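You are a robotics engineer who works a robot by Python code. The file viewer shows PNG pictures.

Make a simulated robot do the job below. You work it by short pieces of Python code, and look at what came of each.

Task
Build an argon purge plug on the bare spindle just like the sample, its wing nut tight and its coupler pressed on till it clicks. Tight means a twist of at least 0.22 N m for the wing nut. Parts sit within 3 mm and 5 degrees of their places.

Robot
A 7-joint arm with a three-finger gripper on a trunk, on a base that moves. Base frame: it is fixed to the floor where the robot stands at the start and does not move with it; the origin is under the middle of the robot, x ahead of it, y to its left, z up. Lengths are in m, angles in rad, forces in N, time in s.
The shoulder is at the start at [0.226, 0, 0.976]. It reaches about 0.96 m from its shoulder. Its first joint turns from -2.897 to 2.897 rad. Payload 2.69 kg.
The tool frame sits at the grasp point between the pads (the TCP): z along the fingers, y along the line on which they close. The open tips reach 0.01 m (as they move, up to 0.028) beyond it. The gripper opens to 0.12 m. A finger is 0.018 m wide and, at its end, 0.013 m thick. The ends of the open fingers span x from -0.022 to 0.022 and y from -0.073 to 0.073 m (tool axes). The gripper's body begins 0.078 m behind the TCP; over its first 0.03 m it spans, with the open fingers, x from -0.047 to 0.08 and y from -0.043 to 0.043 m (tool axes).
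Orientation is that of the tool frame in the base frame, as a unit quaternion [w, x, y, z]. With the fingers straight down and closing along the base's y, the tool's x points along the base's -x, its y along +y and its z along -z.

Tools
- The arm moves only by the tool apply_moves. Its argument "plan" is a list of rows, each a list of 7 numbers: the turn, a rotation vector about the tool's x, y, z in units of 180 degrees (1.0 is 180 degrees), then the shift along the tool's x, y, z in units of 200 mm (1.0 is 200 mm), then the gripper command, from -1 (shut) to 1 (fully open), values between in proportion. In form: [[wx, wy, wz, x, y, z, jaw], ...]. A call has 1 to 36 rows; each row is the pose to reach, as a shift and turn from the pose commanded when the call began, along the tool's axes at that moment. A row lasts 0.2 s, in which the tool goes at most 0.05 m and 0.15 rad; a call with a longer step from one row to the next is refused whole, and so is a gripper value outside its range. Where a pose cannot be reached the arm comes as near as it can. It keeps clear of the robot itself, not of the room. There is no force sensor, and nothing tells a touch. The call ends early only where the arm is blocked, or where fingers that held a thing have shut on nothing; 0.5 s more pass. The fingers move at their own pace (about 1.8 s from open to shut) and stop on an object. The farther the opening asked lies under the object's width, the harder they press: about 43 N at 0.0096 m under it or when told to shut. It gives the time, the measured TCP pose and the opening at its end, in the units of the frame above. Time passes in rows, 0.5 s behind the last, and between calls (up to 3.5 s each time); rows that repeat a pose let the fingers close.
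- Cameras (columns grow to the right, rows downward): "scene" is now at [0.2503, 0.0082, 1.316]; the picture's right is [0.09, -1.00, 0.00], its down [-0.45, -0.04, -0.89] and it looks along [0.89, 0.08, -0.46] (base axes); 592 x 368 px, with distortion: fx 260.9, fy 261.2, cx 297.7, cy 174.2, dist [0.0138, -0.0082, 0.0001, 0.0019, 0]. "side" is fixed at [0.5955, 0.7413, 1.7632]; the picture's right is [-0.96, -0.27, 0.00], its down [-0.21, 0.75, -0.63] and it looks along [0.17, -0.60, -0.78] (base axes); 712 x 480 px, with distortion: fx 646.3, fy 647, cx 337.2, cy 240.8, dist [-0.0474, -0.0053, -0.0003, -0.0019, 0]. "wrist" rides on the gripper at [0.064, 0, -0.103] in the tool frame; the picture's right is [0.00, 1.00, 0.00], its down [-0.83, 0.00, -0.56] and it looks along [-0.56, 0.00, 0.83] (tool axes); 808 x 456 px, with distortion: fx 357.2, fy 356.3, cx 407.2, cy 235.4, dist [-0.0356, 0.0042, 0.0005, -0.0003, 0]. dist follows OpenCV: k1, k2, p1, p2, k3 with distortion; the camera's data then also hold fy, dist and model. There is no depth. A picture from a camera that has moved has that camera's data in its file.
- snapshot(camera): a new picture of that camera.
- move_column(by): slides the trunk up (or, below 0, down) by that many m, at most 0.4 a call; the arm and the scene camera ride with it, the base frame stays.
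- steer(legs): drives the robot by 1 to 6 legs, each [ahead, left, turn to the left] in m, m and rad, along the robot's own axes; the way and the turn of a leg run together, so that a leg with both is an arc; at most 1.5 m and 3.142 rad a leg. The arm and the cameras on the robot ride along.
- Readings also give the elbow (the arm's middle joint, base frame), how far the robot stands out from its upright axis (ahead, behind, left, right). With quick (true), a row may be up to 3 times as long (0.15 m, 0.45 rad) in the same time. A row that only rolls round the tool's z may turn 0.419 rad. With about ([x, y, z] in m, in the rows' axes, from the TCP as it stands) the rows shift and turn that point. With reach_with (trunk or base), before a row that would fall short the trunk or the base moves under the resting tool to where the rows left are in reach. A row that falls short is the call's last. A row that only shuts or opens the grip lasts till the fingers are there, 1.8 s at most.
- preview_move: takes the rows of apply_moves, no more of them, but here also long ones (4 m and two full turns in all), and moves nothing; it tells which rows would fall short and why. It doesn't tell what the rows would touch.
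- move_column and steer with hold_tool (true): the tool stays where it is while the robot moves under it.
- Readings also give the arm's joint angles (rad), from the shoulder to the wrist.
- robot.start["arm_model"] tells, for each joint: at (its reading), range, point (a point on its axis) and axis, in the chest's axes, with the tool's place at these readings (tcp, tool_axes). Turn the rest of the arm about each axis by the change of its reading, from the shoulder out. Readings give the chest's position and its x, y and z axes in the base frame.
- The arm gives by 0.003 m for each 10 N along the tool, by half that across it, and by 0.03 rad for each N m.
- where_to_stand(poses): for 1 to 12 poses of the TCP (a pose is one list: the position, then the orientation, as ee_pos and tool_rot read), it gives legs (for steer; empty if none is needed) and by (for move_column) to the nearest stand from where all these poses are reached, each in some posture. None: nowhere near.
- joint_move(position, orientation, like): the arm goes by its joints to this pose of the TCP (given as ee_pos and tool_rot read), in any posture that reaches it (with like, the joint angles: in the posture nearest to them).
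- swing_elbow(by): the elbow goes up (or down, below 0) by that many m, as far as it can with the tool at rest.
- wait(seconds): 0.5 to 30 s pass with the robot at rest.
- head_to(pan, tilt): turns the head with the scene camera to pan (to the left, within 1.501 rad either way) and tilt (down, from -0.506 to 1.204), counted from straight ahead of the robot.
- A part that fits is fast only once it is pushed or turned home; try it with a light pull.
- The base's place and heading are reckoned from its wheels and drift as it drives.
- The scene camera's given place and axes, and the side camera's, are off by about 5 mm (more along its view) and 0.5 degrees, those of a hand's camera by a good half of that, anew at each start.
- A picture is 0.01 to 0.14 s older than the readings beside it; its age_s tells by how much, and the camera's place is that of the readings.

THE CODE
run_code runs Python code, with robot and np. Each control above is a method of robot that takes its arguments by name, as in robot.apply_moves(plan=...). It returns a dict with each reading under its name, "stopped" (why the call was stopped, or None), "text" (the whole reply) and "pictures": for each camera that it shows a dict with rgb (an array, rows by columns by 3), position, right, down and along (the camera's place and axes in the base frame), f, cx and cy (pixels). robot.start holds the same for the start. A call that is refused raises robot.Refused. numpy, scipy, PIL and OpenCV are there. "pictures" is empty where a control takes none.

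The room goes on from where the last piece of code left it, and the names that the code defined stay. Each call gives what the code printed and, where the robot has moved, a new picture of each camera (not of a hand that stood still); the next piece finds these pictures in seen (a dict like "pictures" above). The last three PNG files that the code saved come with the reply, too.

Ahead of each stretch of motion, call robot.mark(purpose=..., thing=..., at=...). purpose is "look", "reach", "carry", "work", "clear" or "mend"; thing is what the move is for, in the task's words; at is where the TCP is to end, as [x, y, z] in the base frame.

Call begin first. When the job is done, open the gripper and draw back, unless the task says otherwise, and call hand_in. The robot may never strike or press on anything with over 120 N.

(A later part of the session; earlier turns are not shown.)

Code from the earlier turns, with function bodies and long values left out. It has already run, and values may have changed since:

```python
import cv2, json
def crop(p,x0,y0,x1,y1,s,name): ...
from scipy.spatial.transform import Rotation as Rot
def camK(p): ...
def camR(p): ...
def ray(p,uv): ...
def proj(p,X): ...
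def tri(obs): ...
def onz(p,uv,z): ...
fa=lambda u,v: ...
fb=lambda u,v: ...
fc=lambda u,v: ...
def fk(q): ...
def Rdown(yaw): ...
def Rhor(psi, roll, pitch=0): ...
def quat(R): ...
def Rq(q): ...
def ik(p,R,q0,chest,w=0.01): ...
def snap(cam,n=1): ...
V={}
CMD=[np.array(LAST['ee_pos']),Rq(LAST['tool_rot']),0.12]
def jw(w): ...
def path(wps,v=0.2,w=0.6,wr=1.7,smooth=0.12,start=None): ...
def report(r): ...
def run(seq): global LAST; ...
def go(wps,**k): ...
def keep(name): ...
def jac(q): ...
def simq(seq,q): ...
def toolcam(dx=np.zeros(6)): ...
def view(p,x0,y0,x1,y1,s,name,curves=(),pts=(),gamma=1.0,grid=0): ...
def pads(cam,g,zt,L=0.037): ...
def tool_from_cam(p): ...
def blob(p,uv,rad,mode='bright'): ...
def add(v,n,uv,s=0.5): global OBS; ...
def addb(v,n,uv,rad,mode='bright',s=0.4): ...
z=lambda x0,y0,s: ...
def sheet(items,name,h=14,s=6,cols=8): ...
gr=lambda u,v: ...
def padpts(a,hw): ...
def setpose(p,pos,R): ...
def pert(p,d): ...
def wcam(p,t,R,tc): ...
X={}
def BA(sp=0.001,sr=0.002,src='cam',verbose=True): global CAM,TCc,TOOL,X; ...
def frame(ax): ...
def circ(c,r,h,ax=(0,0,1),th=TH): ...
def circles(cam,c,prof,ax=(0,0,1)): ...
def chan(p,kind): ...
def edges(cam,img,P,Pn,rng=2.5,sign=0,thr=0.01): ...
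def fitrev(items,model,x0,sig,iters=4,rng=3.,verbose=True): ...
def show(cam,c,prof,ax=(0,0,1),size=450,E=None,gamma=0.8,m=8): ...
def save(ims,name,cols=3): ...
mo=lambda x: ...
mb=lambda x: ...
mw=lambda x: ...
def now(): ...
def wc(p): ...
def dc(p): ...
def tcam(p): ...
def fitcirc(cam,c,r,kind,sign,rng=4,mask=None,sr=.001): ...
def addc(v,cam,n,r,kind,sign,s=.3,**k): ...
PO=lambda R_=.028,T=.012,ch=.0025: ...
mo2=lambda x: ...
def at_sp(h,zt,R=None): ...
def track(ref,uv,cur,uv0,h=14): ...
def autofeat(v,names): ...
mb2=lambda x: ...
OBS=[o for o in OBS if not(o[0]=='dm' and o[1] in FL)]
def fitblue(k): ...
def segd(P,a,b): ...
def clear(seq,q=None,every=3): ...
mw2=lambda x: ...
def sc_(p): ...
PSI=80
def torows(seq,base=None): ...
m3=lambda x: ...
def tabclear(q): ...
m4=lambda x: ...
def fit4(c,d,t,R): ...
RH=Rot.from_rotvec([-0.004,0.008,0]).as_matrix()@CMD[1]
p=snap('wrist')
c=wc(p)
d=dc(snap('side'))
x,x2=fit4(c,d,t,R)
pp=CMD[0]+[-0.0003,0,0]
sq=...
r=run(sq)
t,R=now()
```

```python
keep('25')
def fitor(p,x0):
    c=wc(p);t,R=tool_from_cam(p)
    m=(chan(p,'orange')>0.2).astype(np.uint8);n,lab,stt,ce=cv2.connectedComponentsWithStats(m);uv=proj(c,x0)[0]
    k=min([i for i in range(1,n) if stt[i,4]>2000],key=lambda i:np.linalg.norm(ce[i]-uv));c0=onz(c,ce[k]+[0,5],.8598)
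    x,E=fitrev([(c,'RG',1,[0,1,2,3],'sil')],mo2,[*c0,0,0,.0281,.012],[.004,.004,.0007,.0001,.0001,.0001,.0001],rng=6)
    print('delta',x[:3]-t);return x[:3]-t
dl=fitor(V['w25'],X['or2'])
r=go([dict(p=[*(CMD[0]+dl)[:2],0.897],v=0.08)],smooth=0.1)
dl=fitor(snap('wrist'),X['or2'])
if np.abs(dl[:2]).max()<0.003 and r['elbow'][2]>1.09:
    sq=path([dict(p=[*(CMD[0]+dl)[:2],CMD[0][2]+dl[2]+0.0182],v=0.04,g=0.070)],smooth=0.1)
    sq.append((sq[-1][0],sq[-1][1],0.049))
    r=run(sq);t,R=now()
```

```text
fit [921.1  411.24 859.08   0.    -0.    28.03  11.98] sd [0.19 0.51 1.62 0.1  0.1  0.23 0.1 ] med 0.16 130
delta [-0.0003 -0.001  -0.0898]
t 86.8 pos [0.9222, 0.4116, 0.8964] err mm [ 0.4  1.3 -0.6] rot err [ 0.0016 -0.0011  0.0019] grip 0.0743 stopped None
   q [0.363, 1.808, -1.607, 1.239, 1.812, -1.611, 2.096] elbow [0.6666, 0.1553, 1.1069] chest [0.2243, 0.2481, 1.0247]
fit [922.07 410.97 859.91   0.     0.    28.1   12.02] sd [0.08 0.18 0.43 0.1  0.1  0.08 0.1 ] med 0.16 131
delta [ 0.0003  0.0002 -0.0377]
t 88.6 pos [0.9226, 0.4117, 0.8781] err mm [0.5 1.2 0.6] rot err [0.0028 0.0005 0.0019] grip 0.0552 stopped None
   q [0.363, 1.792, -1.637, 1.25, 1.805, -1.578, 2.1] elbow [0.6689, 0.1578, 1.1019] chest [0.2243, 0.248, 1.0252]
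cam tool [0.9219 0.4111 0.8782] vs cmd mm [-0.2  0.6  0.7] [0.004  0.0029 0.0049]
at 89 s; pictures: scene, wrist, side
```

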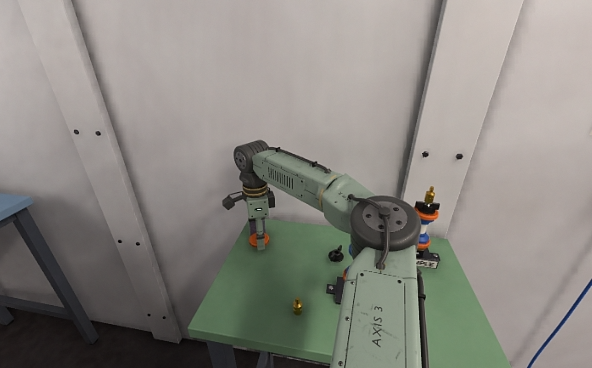

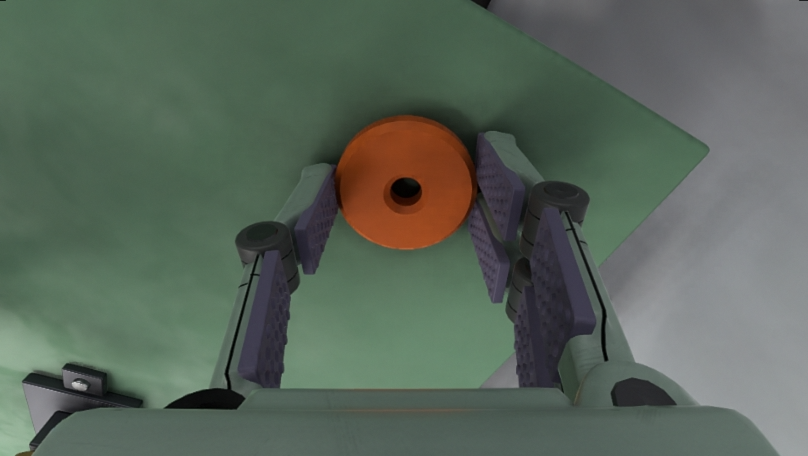

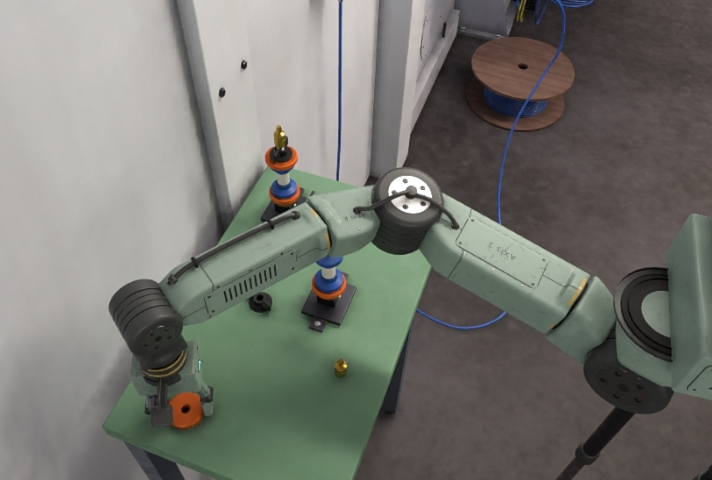

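```python
keep('26')
robot.mark(purpose='carry',thing='second orange seal disc',at=[0.771,0.161,1.011])
sq=path([dict(p=[.920,.407,.93],R=Rdown(-60),v=.12),dict(p=[.85,.29,1.04],R=Rdown(15)),dict(p=[.79,.19,1.08],R=Rdown(72)),dict(p=[.7715,.1617,1.077],R=Rdown(90)),dict(p=[.7715,.1617,1.066],v=.03)],w=0.7,smooth=0.1)
clear(sq);pv=robot.preview_move(plan=torows(sq))['text'];print(pv)
if pv.startswith('every'):
    r=run(sq);t,R=now()
```

```text
0 [0.922 0.41  0.881] [ 0.37  1.8  -1.64  1.25  1.8  -1.58  2.09] e 0.0001 elbow [0.67 0.16 1.1 ] wrist [0.92 0.41 1.12] [0.097 0.278]
3 [0.915 0.398 0.938] [ 0.39  1.86 -1.56  1.24  1.84 -1.67  1.81] e 0.0001 elbow [0.66 0.15 1.13] wrist [0.91 0.4  1.17] [0.125 0.285]
6 [0.892 0.361 0.974] [ 0.51  1.89 -1.47  1.35  1.86 -1.73  1.4 ] e 0.0 elbow [0.64 0.11 1.14] wrist [0.89 0.36 1.21] [0.144 0.277]
9 [0.87  0.323 1.009] [ 0.62  1.91 -1.38  1.42  1.88 -1.8   0.98] e 0.0 elbow [0.62 0.08 1.15] wrist [0.87 0.32 1.24] [0.167 0.277]
12 [0.847 0.286 1.041] [ 0.72  1.91 -1.27  1.47  1.9  -1.88  0.55] e 0.0001 elbow [0.6  0.05 1.16] wrist [0.85 0.29 1.28] [0.191 0.284]
15 [0.822 0.243 1.059] [ 0.83  1.88 -1.18  1.55  1.9  -1.95  0.12] e 0.0 elbow [0.58 0.02 1.15] wrist [0.82 0.24 1.29] [0.209 0.289]
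18 [0.797 0.201 1.075] [ 0.94  1.87 -1.1   1.6   1.92 -2.01 -0.34] e 0.0 elbow [ 0.55 -0.01  1.15] wrist [0.8  0.2  1.31] [0.215 0.301]
21 [0.773 0.164 1.076] [ 1.06  1.87 -1.08  1.66  1.95 -2.01 -0.78] e 0.0001 elbow [ 0.52 -0.03  1.15] wrist [0.77 0.16 1.31] [0.211 0.288]
24 [0.772 0.162 1.066] [ 1.07  1.85 -1.08  1.69  1.93 -2.   -0.81] e 0.0001 elbow [ 0.52 -0.04  1.14] wrist [0.77 0.16 1.3 ] [0.201 0.281]
every row is in reach
t 93.8 pos [0.7701, 0.1621, 1.0658] err mm [-1.4  0.4 -0.2] rot err [-0.     -0.0028 -0.0028] grip 0.0552 stopped None
   q [1.121, 1.946, -1.164, 1.688, 2.016, -1.899, -0.848] elbow [0.4964, -0.0346, 1.1726] chest [0.2244, 0.2481, 1.0248]
cam tool [0.7716 0.1616 1.0654] vs cmd mm [ 0.1 -0.1 -0.6] [-0.0014 -0.0004  0.0014]
at 94 s; pictures: scene, wrist, side
```

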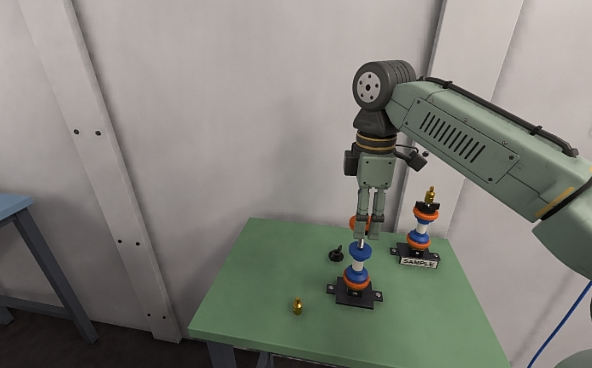

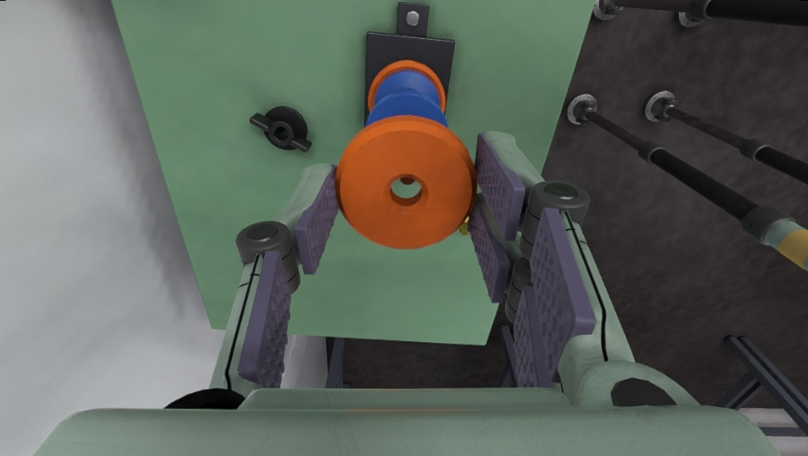

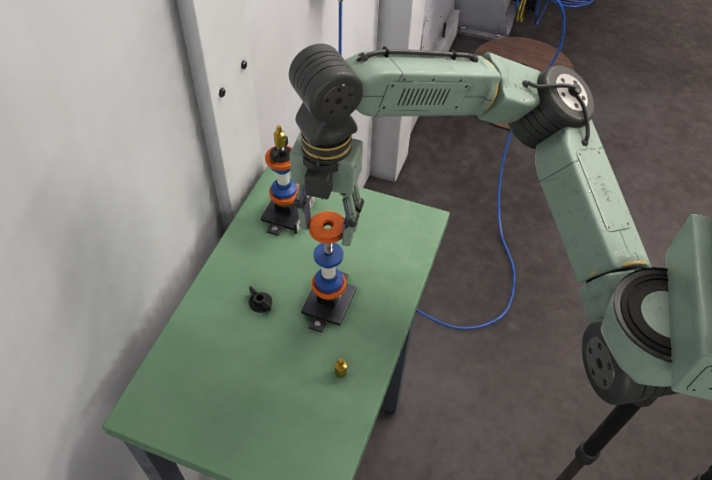

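```python
keep('27');autofeat('w27',['fl1','fl2','sc2','nut']);autofeat('w25',['sc1','nut'])
BA(sp=.001,sr=.003,verbose=False);SP=X['tip'].copy();c=CAM['w27'];t,R=TOOL['w27']
its=[(c,'RG',1,[0,1,2,3],'sil',lambda e:np.abs(e[:,0]-406)<62),(c,'Y',0,[0],'all',lambda e:(e[:,1]<215)),(c,'Y',0,[1],'all',lambda e:(e[:,1]<135)),(c,'Y',-1,[4],'all',lambda e:e[:,1]>192),(c,'Y',1,[5],'all',lambda e:e[:,1]>189),(dc(V['d27']),'RG',1,[0,1,2,3],'sil',lambda e:e[:,0]<340)]
x,E=fitrev(its,mo2,[*(t+R@[0,0,.018]),0,0,.028,.012],[.003,.003,.003,.02,.02,.0002,.0005],rng=2.5)
dl=SP-x[:3];print('in tool',R.T@(x[:3]-t),'tool',t,'delta',dl)
assert np.abs(dl[:2]).max()<0.002
pp=CMD[0]+dl
r=go([dict(p=[*pp[:2],1.062],v=0.02),dict(p=[*pp[:2],1.036],v=0.03),dict(p=[*pp[:2],1.018],v=0.04),dict(p=[*pp[:2],1.0115],v=0.02)],smooth=0.08)
t,R=now()
# nut geometry
def nutlines(cam,c,a,rw=.028,z0=-.010,z1=.006,tw=.0025):
    u=np.array([np.cos(np.radians(a)),np.sin(np.radians(a)),0]);n=np.array([-u[1],u[0],0]);Z=np.array([0,0,1.]);o=[]
    for s in(1,-1):
        o.append(proj(cam,[c+s*.0105*u+z1*Z+tw*n,c+s*rw*u+z1*Z+tw*n,c+s*rw*u+z0*Z+tw*n,c+s*rw*u+z0*Z-tw*n,c+s*rw*u+z1*Z-tw*n,c+s*.0105*u+z1*Z-tw*n]))
    return o+circles(cam,c,[(.0105,0),(.019,-.012),(.019,-.0155)])
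ims=[]
for v in('w9','w2','w25','dm','w7','w27'):
    u,w=proj(CAM[v],X['nut'])[0].astype(int);h=int(0.036*CAM[v]['f']/((X['nut']-CAM[v]['position'])@CAM[v]['along']))
    ims.append(cv2.resize(view(CAM[v],u-h,w-h,u+h,w+h,450/(2*h),None,nutlines(CAM[v],X['nut'],150),gamma=.5),(450,450)))
save(ims,'a.png');print(X['nut'])
```

```text
w27 nut [-0.1  0.8  0. ] 6.06
w25 nut [0.2 2.  0. ] 5.52
cost 42.094491240273896 239
fit [ 771.87  160.61 1047.87   -1.27    1.34   27.85   11.65] sd [0.03 0.07 0.12 4.02 3.5  0.04 0.12] med 0.17 380
in tool [ 0.0007 -0.0001  0.0174] tool [0.7718 0.1613 1.0652] delta [-0.0007  0.0006 -0.0174]
t 96.5 pos [0.7696, 0.1626, 1.0102] err mm [-1.2  0.3 -1.3] rot err [ 0.0014 -0.0014 -0.0057] grip 0.0552 stopped None
   q [1.145, 1.869, -1.223, 1.796, 1.951, -1.824, -0.815] elbow [0.498, -0.0475, 1.1416] chest [0.2244, 0.2481, 1.0249]
cam tool [0.7699 0.162  1.0094] vs cmd mm [-0.9 -0.3 -2.1] [-0.0019 -0.001  -0.001 ]
[0.8811 0.1964 0.8633]
at 97 s; pictures: scene, wrist, side, a.png
```

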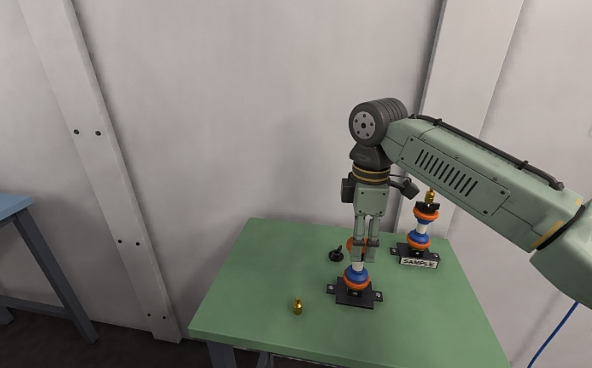

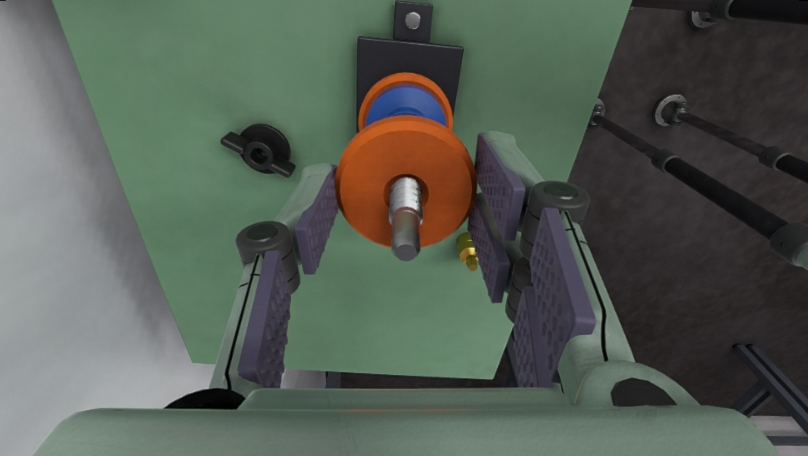

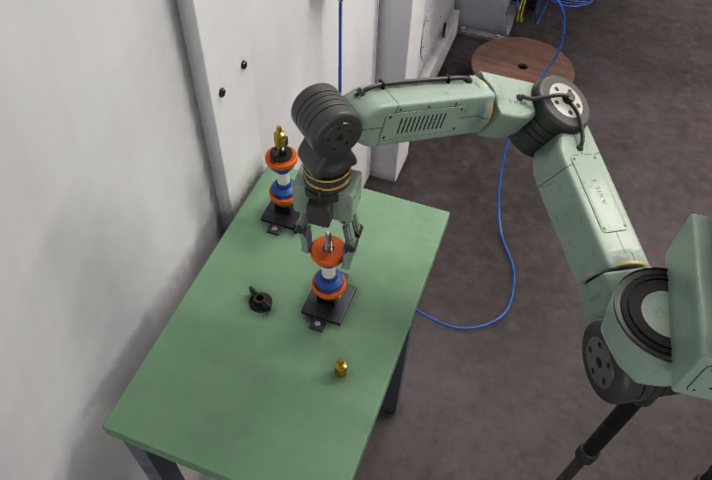

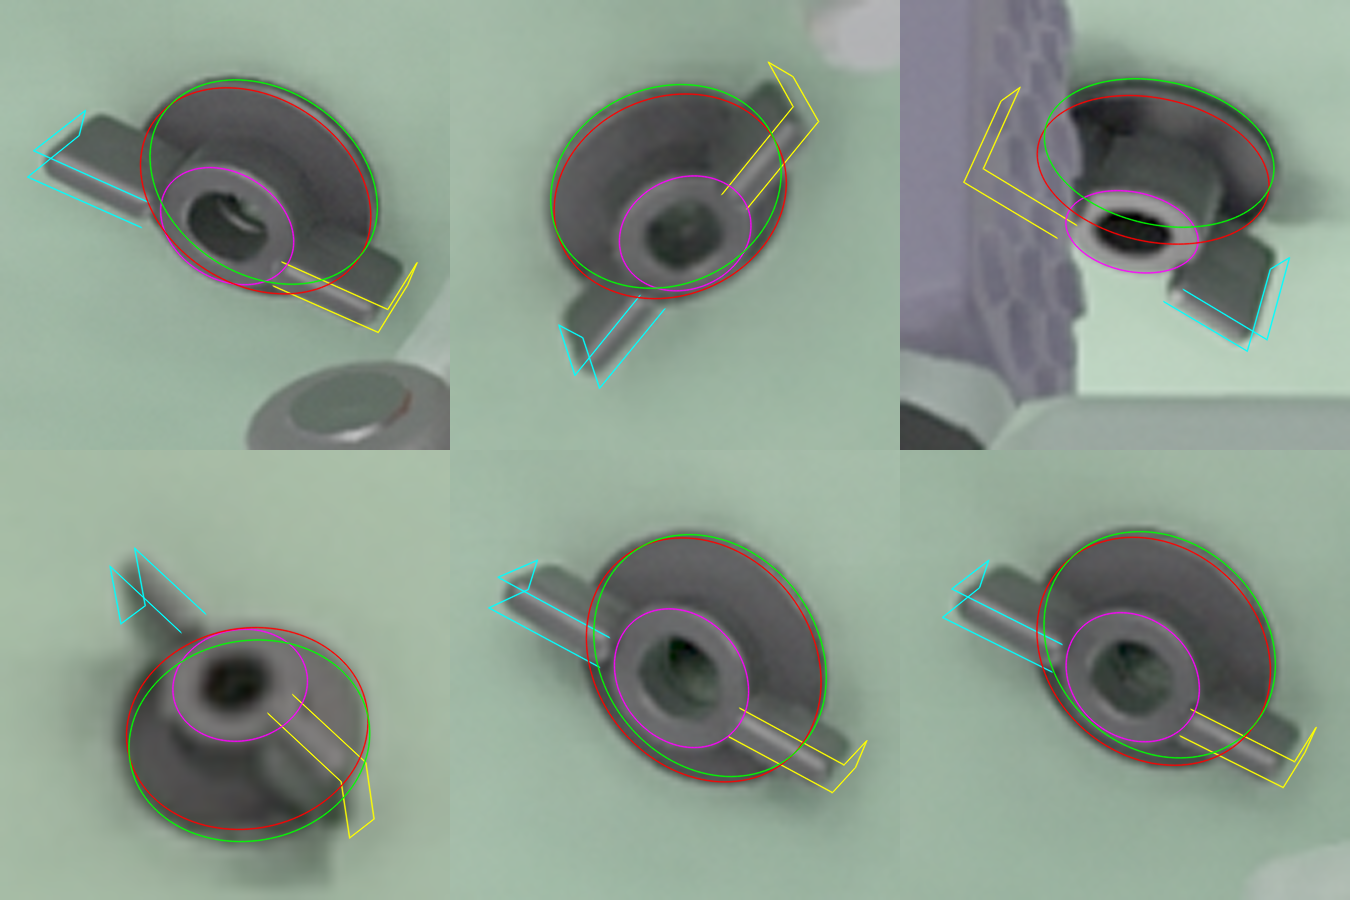

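```python
keep('28')
robot.mark(purpose='clear',thing='second orange seal disc',at=list(map(float,CMD[0])))
run([(CMD[0],CMD[1],0.070)])
V['w29']=snap('wrist');V['d29']=snap('side')
robot.mark(purpose='reach',thing='wing nut',at=[0.8811,0.1964,0.882])
sq=path([dict(p=[.772,.17,1.045],v=.1),dict(p=[.79,.2,1.085],R=Rdown(105)),dict(p=[.872,.2,1.04],R=Rdown(130),g=0.06),dict(p=[.8811,.1964,.96],R=Rdown(150),g=0.046),dict(p=[.8811,.1964,.912],v=.09,g=0.044)],smooth=0.1)
q=clear(sq);clear(path([dict(p=[.8811,.1964,.881])],start=list(sq[-1])),q)
r=run(sq);t,R=now()
```

```text
t 97.3 pos [0.7697, 0.1626, 1.0101] err mm [-1.1  0.3 -1.4] rot err [ 0.0014 -0.0014 -0.0057] grip 0.0704 stopped None
   q [1.145, 1.869, -1.223, 1.796, 1.951, -1.824, -0.815] elbow [0.498, -0.0475, 1.1416] chest [0.2244, 0.2481, 1.0249]
0 [0.771 0.163 1.014] [ 1.14  1.87 -1.22  1.79  1.95 -1.83 -0.82] e 0.0 elbow [ 0.5  -0.05  1.14] wrist [0.77 0.16 1.25] [0.149 0.253]
3 [0.781 0.184 1.064] [ 1.06  1.94 -1.17  1.67  2.   -1.9  -0.93] e 0.0001 elbow [ 0.52 -0.02  1.17] wrist [0.78 0.18 1.3 ] [0.2  0.29]
6 [0.828 0.2   1.064] [ 0.9   1.91 -1.2   1.5   1.91 -1.94 -1.31] e 0.0001 elbow [0.56 0.01 1.16] wrist [0.83 0.2  1.3 ] [0.211 0.284]
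9 [0.875 0.199 1.014] [ 0.82  1.83 -1.28  1.4   1.79 -1.9  -1.73] e 0.0001 elbow [0.59 0.02 1.13] wrist [0.87 0.2  1.25] [0.177 0.238]
12 [0.881 0.196 0.944] [ 0.84  1.72 -1.34  1.48  1.7  -1.81 -1.94] e 0.0001 elbow [0.59 0.01 1.09] wrist [0.88 0.2  1.18] [0.125 0.201]
15 [0.881 0.196 0.912] [ 0.85  1.68 -1.37  1.51  1.67 -1.77 -1.94] e 0.0001 elbow [0.59 0.   1.07] wrist [0.88 0.2  1.15] [0.102 0.19 ]
0 [0.881 0.196 0.91 ] [ 0.85  1.67 -1.37  1.52  1.67 -1.77 -1.94] e 0.0001 elbow [0.59 0.   1.07] wrist [0.88 0.2  1.15] [0.1   0.189]
3 [0.881 0.196 0.881] [ 0.86  1.64 -1.41  1.54  1.63 -1.74 -1.93] e 0.0001 elbow [ 0.58 -0.    1.06] wrist [0.88 0.2  1.12] [0.08  0.182]
t 100.8 pos [0.8807, 0.1965, 0.9101] err mm [-0.4  0.1 -1.9] rot err [ 0.      0.     -0.0022] grip 0.046 stopped None
   q [0.866, 1.752, -1.452, 1.52, 1.747, -1.696, -1.939] elbow [0.5802, 0.0024, 1.0949] chest [0.2254, 0.2475, 1.0253]
cam tool [0.8809 0.1969 0.9102] vs cmd mm [-0.2  0.5 -1.8] [-0.0025 -0.0037  0.0001]
at 101 s; pictures: scene, wrist, side
```

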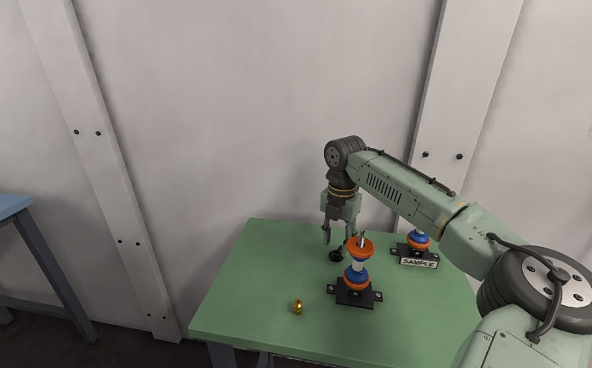

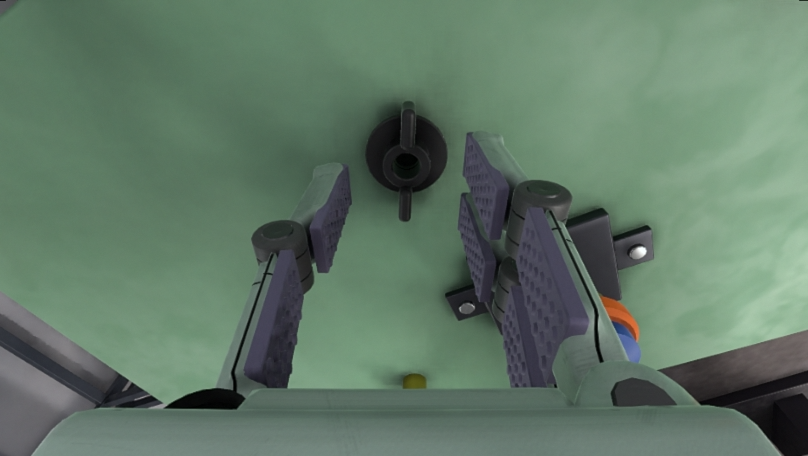

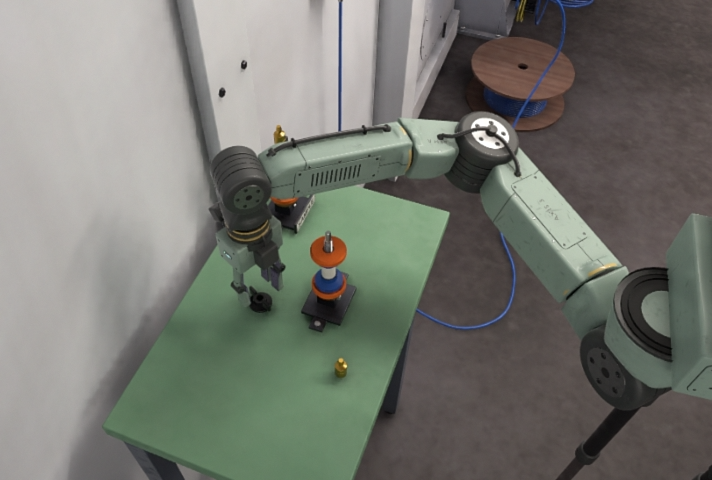

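```python
keep('30');CMD[0]=CMD[0]+[0,0,-0.0012]
autofeat('w30',['sc1','sc2','nut']);BA(sp=.001,sr=.003,verbose=False)
c=CAM['w30'];t,R=TOOL['w30']
mn=lambda x:(x[:3],[(x[5],0),(x[6],-.012),(x[6],-.0155),(x[7],0)],(x[3],x[4],1))
x,E=fitrev([(c,'Y',-1,[1,2],'sil',lambda e:np.abs(e[:,0]-407)>10),(c,'lum',-1,[3],'all')],mn,[*X['nut'],0,0,.0108,.0193,.0062],[.002,.002,.0003,.0001,.0001,.001,.001,.001])
dl=x[:3]-t;print(t,dl);XN=x
view(c,355,95,460,230,8,'a.png',nutlines(c,x[:3],150,rw=.026),gamma=.5)
assert np.abs(dl[:2]).max()<0.003
sq=path([dict(p=CMD[0]+dl+[0,0,0.018],R=Rdown(149),v=0.045,g=0.036)],smooth=0.1)
sq.append((sq[-1][0],sq[-1][1],0.0125))
clear(sq,every=20)
r=run(sq);t,R=now()
```

```text
w30 nut [-0.3  0.4  0. ] 6.1
cost 43.24121466881962 245
fit [880.96 196.49 863.44   0.     0.    10.8   19.62   6.06] sd [0.11 0.07 0.3  0.1  0.1  1.   0.05 0.04] med 0.18 216
[0.8809 0.1967 0.9097] [ 0.0001 -0.0002 -0.0463]
0 [0.881 0.196 0.91 ] [ 0.87  1.75 -1.45  1.52  1.75 -1.7  -1.95] e 0.0001 elbow [0.58 0.   1.09] wrist [0.88 0.2  1.15] [0.109 0.194]
6 [0.881 0.196 0.883] [ 0.87  1.72 -1.49  1.54  1.71 -1.66 -1.92] e 0.0 elbow [ 0.58 -0.    1.08] wrist [0.88 0.2  1.12] [0.088 0.185]
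t 103.4 pos [0.8822, 0.1977, 0.8829] err mm [1.  1.5 0.4] rot err [-0.0005 -0.0019 -0.0037] grip 0.0203 stopped None
   q [0.871, 1.71, -1.477, 1.543, 1.707, -1.667, -1.913] elbow [0.5791, -0.0037, 1.0823] chest [0.2255, 0.2475, 1.0254]
cam tool [0.8819 0.1971 0.8827] vs cmd mm [0.7 0.9 0.1] [-0.0013 -0.0037  0.0015]
at 103 s; pictures: scene, wrist, side, a.png
```

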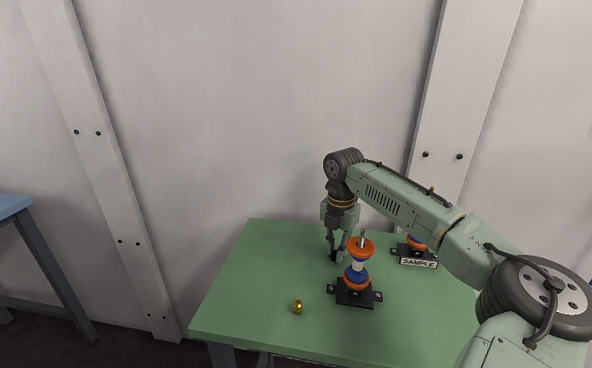

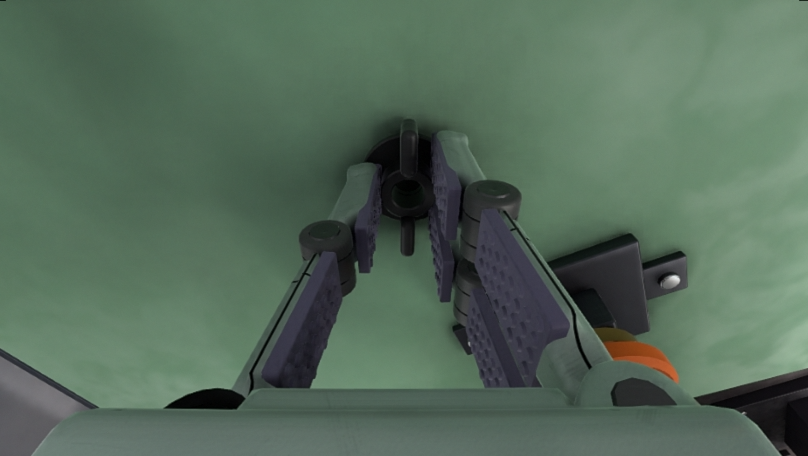

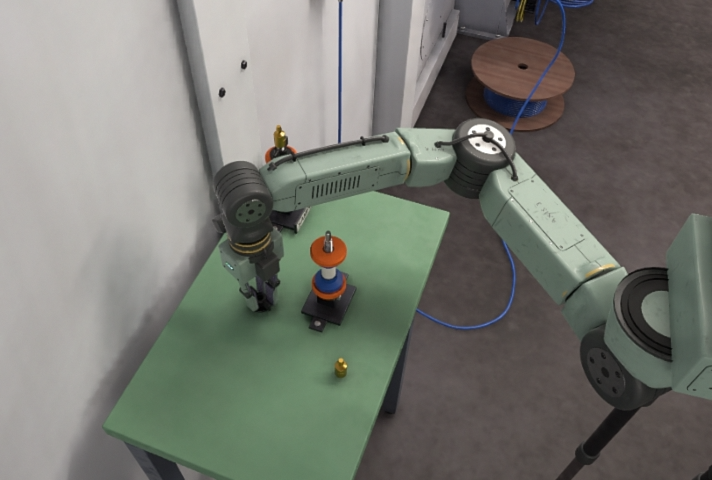

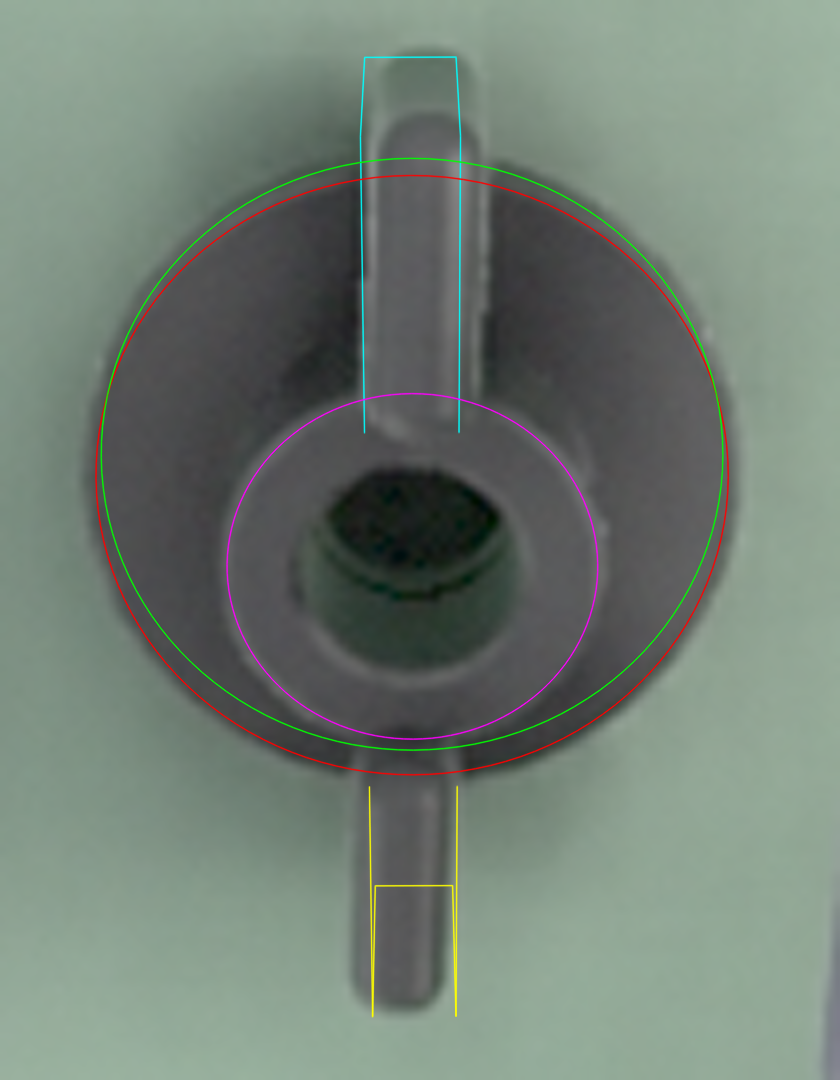

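```python
keep('31')
robot.mark(purpose='carry',thing='wing nut',at=[0.771,0.161,1.045])
sq=path([dict(p=[.88,.196,.93],R=Rdown(154),v=.12),dict(p=[.865,.192,1.04],R=Rdown(172)),dict(p=[.83,.18,1.088],R=Rdown(183),v=.15),dict(p=[.7712,.1616,1.084],R=Rdown(195),v=.1),dict(p=[.7712,.1616,1.072],v=.03)],smooth=0.1)
clear(sq,every=6)
r=run(sq);t,R=now();print(r['text'])
```

```text
0 [0.881 0.196 0.885] [ 0.87  1.71 -1.47  1.54  1.71 -1.67 -1.93] e 0.0001 elbow [ 0.58 -0.    1.08] wrist [0.88 0.2  1.12] [0.09  0.185]
6 [0.852 0.188 1.058] [ 0.87  1.91 -1.25  1.41  1.88 -1.93 -2.42] e 0.0001 elbow [0.57 0.01 1.16] wrist [0.85 0.19 1.29] [0.21  0.265]
12 [0.771 0.162 1.077] [ 1.08  1.88 -1.09  1.66  1.96 -2.   -2.65] e 0.0001 elbow [ 0.51 -0.03  1.15] wrist [0.77 0.16 1.31] [0.212 0.288]
14 [0.771 0.162 1.072] [ 1.08  1.87 -1.09  1.67  1.95 -1.99 -2.65] e 0.0001 elbow [ 0.51 -0.04  1.15] wrist [0.77 0.16 1.31] [0.207 0.285]
t 106.7 pos [0.77, 0.1621, 1.0726] err mm [-1.2  0.5  0.6] rot err [ 0.0003 -0.002   0.0011] grip 0.0203 stopped None
   q [1.108, 1.93, -1.134, 1.679, 2.002, -1.932, -2.674] elbow [0.5025, -0.037, 1.1649] chest [0.2255, 0.2475, 1.0257]
cam tool [0.7713 0.161  1.0724] vs cmd mm [ 0.1 -0.6  0.4] [ 0.0003 -0.0029  0.0036]
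clock: 106.7
ee_pos: [0.77, 0.1621, 1.0726]
tool_rot: [0.0, 0.991, 0.131, 0.001]
grip_width: 0.0203
joint angles: [1.108, 1.93, -1.134, 1.679, 2.002, -1.932, -2.674]
elbow: [0.5025, -0.037, 1.1649]
joints allow a turn about the tool's z of: [1.396, -0.349]
trunk travel left (down, up): [-0.603, 0.01]
robot x, y, heading: [0.0978, 0.2493, 0.004]
stands out: [0.758, 0.306, 0.306, 0.353]
chest position: [0.2255, 0.2475, 1.0257]
chest axes: [[1.0, -0.0019, -0.0001], [0.0019, 1.0, 0.0], [0.0001, 0.0, 1.0]]
head pan, tilt: [0.087, 0.473]
at 107 s; pictures: scene, wrist, side
```

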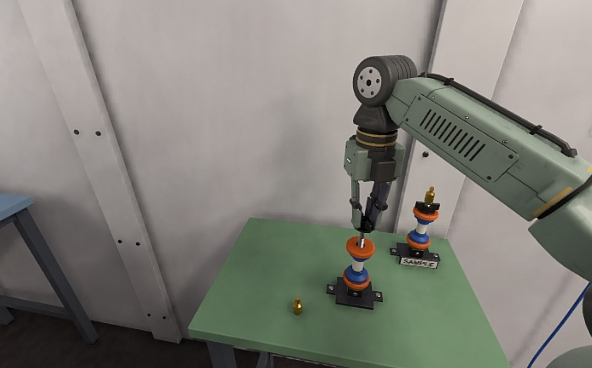

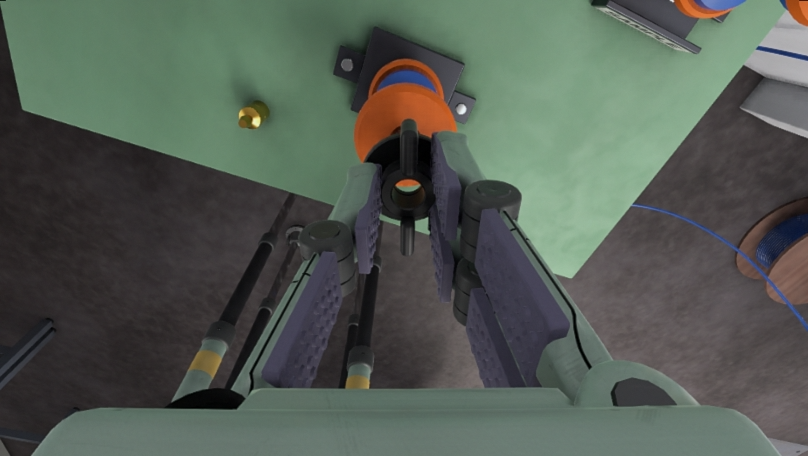

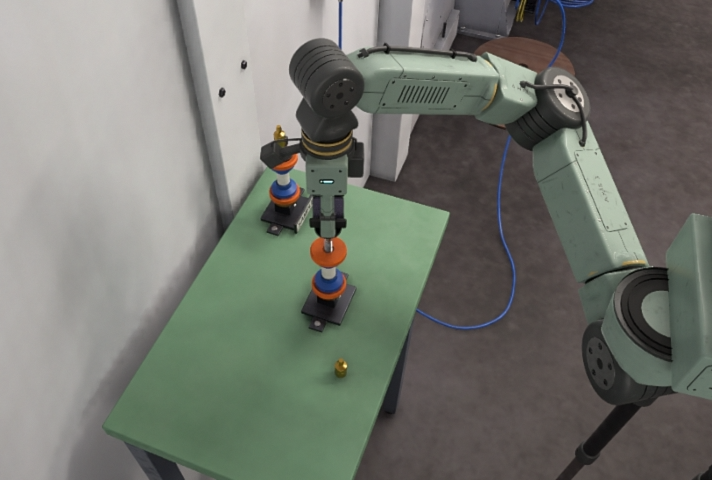

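```python
keep('32');autofeat('w32',['sc1','sc2']);autofeat('w29',['fl2','sc2','nut'])
c=wc(V['w29']);addc('w29',c,'tip',.003,'RG',-1,rng=3)
view(V['w29'],380,200,430,270,8,'c.png',pts=[OBS[-1][2]])
x,E=fitrev([(c,'RG',1,[0,1,2,3],'sil',lambda e:e[:,1]>135),(c,'Y',0,[0],'all',lambda e:(e[:,1]<215)),(c,'Y',0,[1],'all',lambda e:(e[:,1]<135))],mo2,[*SP[:2],.9925,0,0,.0279,.0117],[.003,.003,.002,.0001,.0001,.0001,.0001],rng=3)
add('w29','ortop',proj(c,x[:3])[0],.3);X['ortop']=x[:3]
d=dc(V['d30']);x,E=fitrev([(d,'RG',1,[0,1,2,3],'sil')],mo2,x,[.003,.003,.00002,.0001,.0001,.0005,.0001],rng=3);add('dm','ortop',proj(d,x[:3])[0],.3)
c=wc(V['w32']);x,E=fitrev([(c,'RG',1,[0,1,2,3],'sil',lambda e:((e[:,0]<364)|(np.abs(e[:,0]-405)<25)|((e[:,0]>448)&(e[:,1]<126)))&(e[:,1]<160))],mo2,[*x[:5],.028,.0117],[.003,.003,.00002,.0001,.0001,.0001,.0001],rng=3);add('w32','ortop',proj(c,x[:3])[0],.3)
im0=show(c,*mo2(x),size=650)
BA(sp=.001,sr=.003,verbose=False);SP=X['tip'].copy();c=CAM['w32'];t,R=TOOL['w32'];print(SP,X['ortop'],t)
mn2=lambda x:(x[:3],[(.0108,0),(.0196,-.012),(.0196,-.0155),(.0061,0),(.0061,-x[5])],(x[3],x[4],1))
x,E=fitrev([(c,'Y',-1,[1,2],'sil',lambda e:(np.abs(e[:,0]-408)>11)&(e[:,0]<430)&(e[:,1]<160)),(c,'Y',-1,[0],'all',lambda e:(np.abs(e[:,0]-407)>9)&(e[:,1]>205)),(c,'Y',1,[3],'all',lambda e:e[:,1]<184),(c,'Y',1,[4],'all',lambda e:e[:,1]>186)],mn2,[*(t+R@[0.0005,0.0005,0.0188]),0,0,.0155],[.002,.002,.0005,.005,.005,.002])
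HN=R.T@(x[:3]-t);print('in tool',HN,'delta',SP-x[:3])
save([im0,show(c,*mn2(x),size=650,gamma=.5)],'a.png',2)
```

```text
w29 nut [-1.7 -0.7  0. ] 6.08
w29 tip [0. 0. 0.] 3.0
fit [770.03 161.63 990.59  -0.    -0.    27.89  11.7 ] sd [0.02 0.24 0.47 0.1  0.1  0.1  0.1 ] med 0.17 196
fit [771.41 160.78 990.59  -0.    -0.    27.83  11.72] sd [0.13 0.16 0.02 0.1  0.1  0.1  0.11] med 0.17 132
fit [770.8  161.21 990.59  -0.    -0.    28.01  11.7 ] sd [0.1  0.08 0.02 0.1  0.1  0.07 0.1 ] med 0.16 57
cost 56.983866599426314 260
[0.7713 0.1614 1.0305] [0.7705 0.1616 0.9906] [0.7709 0.1612 1.0726]
fit [ 772.25  160.9  1055.32   49.05   11.14   15.85] sd [0.2  0.08 0.44 7.92 6.14 0.35] med 0.16 117
in tool [0.0011 0.0007 0.0173] delta [-0.0009  0.0005 -0.0249]
at 107 s; pictures: c.png, a.png
```

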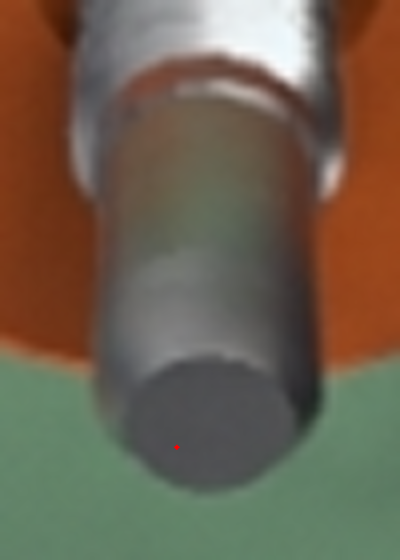

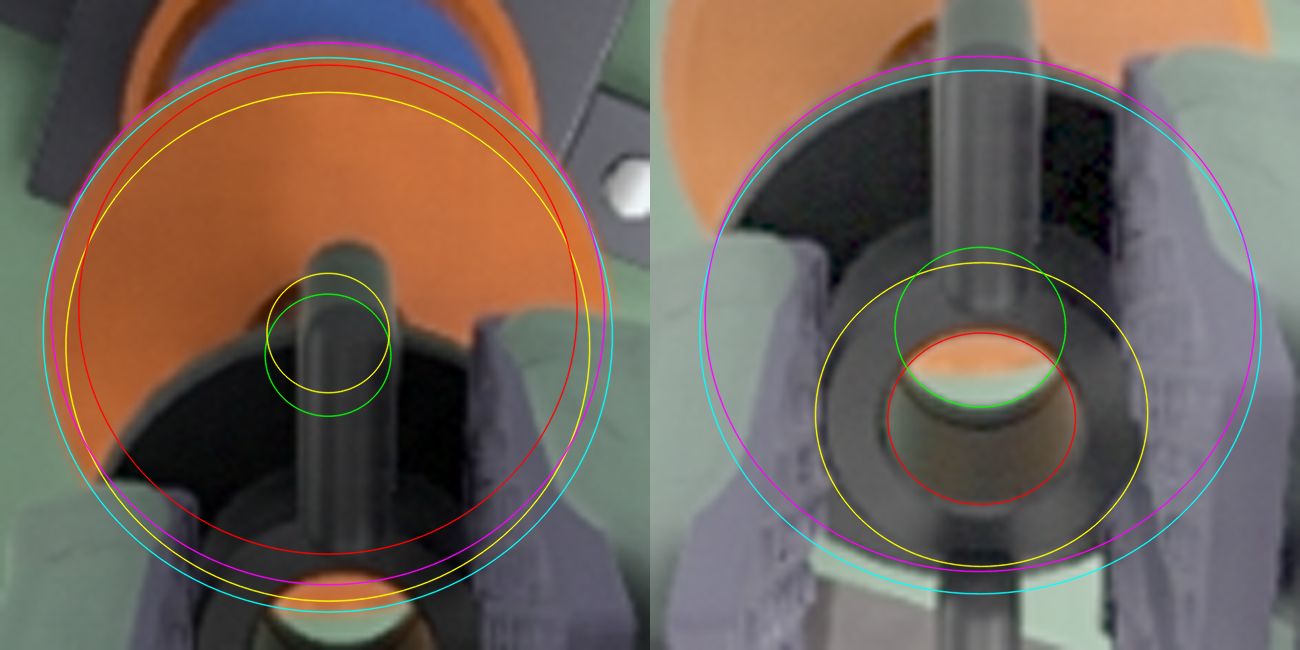

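```python
add('w29','tip',z(380,200,8)(210,423),.3)
BA(sp=.001,sr=.003,verbose=False);SP=X['tip'].copy();c=CAM['w32'];t,R=TOOL['w32'];print(SP,X['ortop'],t)
def fitnut(c,t,R,z0=0.0188,sz=.0005,st_=.004):
    x,E=fitrev([(c,'Y',-1,[1,2],'sil',lambda e:(np.abs(e[:,0]-408)>10)&(e[:,0]<428)&((e[:,1]<160)|((e[:,1]>205)&(e[:,0]>384)))),(c,'lum',0,[3],'all')],mn2,[*(t+R@[0.0005,0.0005,z0]),0,0,.0155],[.002,.002,sz,st_,st_,.002])
    h=R.T@(x[:3]-t);print('in tool',h,'delta',SP-x[:3]);return x,h
x,HN=fitnut(c,t,R)
im0=show(c,*mn2(x),size=650,gamma=.5)
dl=SP-x[:3];assert np.abs(dl[:2]).max()<0.002
pp=CMD[0]+dl
r=go([dict(p=[*pp[:2],1.068],v=0.02),dict(p=[*pp[:2],1.048],v=0.02)],smooth=0.08)
t,R=now();print(r['text'])
p=snap('wrist');save([im0,cv2.resize(view(p,360,140,455,235,7,None,gamma=.5),(650,650))],'a.png',2)
```

```text
cost 45.59674925405359 260
[0.7711 0.1613 1.0304] [0.7712 0.1618 0.9916] [0.7712 0.1614 1.0723]
fit [ 773.84  161.3  1057.34    2.45   57.19   15.5 ] sd [ 0.29  0.08  0.59  4.87 10.26  2.  ] med 0.31 129
in tool [0.0024 0.0008 0.0149] delta [-0.0027 -0.     -0.027 ]
Traceback (most recent call last):
  File "code58", line 9, in <module>
    dl=SP-x[:3];assert np.abs(dl[:2]).max()<0.002
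                       ^^^^^^^^^^^^^^^^^^^^^^^^^^
AssertionError
at 107 s; pictures: none, as the robot has not moved
```

```python
p32=snap('wrist',3);c=dict(CAM['w32'],rgb=p32['rgb']);t,R=TOOL['w32']
a=view(p32,360,112,450,262,8,None,gamma=.45,grid=10)
c0=t+R@[0.0005,0.0005,0.0188]
b=view(p32,360,112,450,262,8,None,nutlines(c,c0,195,rw=.026,tw=.003)[:2]+circles(c,*mn2(np.r_[c0,0,0,.0155])),gamma=.45,grid=10)
save([a,b],'a.png',2)
a=view(V['w31'],360,112,450,262,8,None,gamma=.45,grid=10);b=view(V['w30'],360,90,450,240,8,None,gamma=.45,grid=10);save([a,b],'b.png',2)
view(V['d32'],300,200,355,270,14,'c.png',nutlines(CAM['dm'],c0,195,rw=.026,tw=.003),gamma=.5)
```

```text
at 107 s; pictures: a.png, b.png, c.png
```

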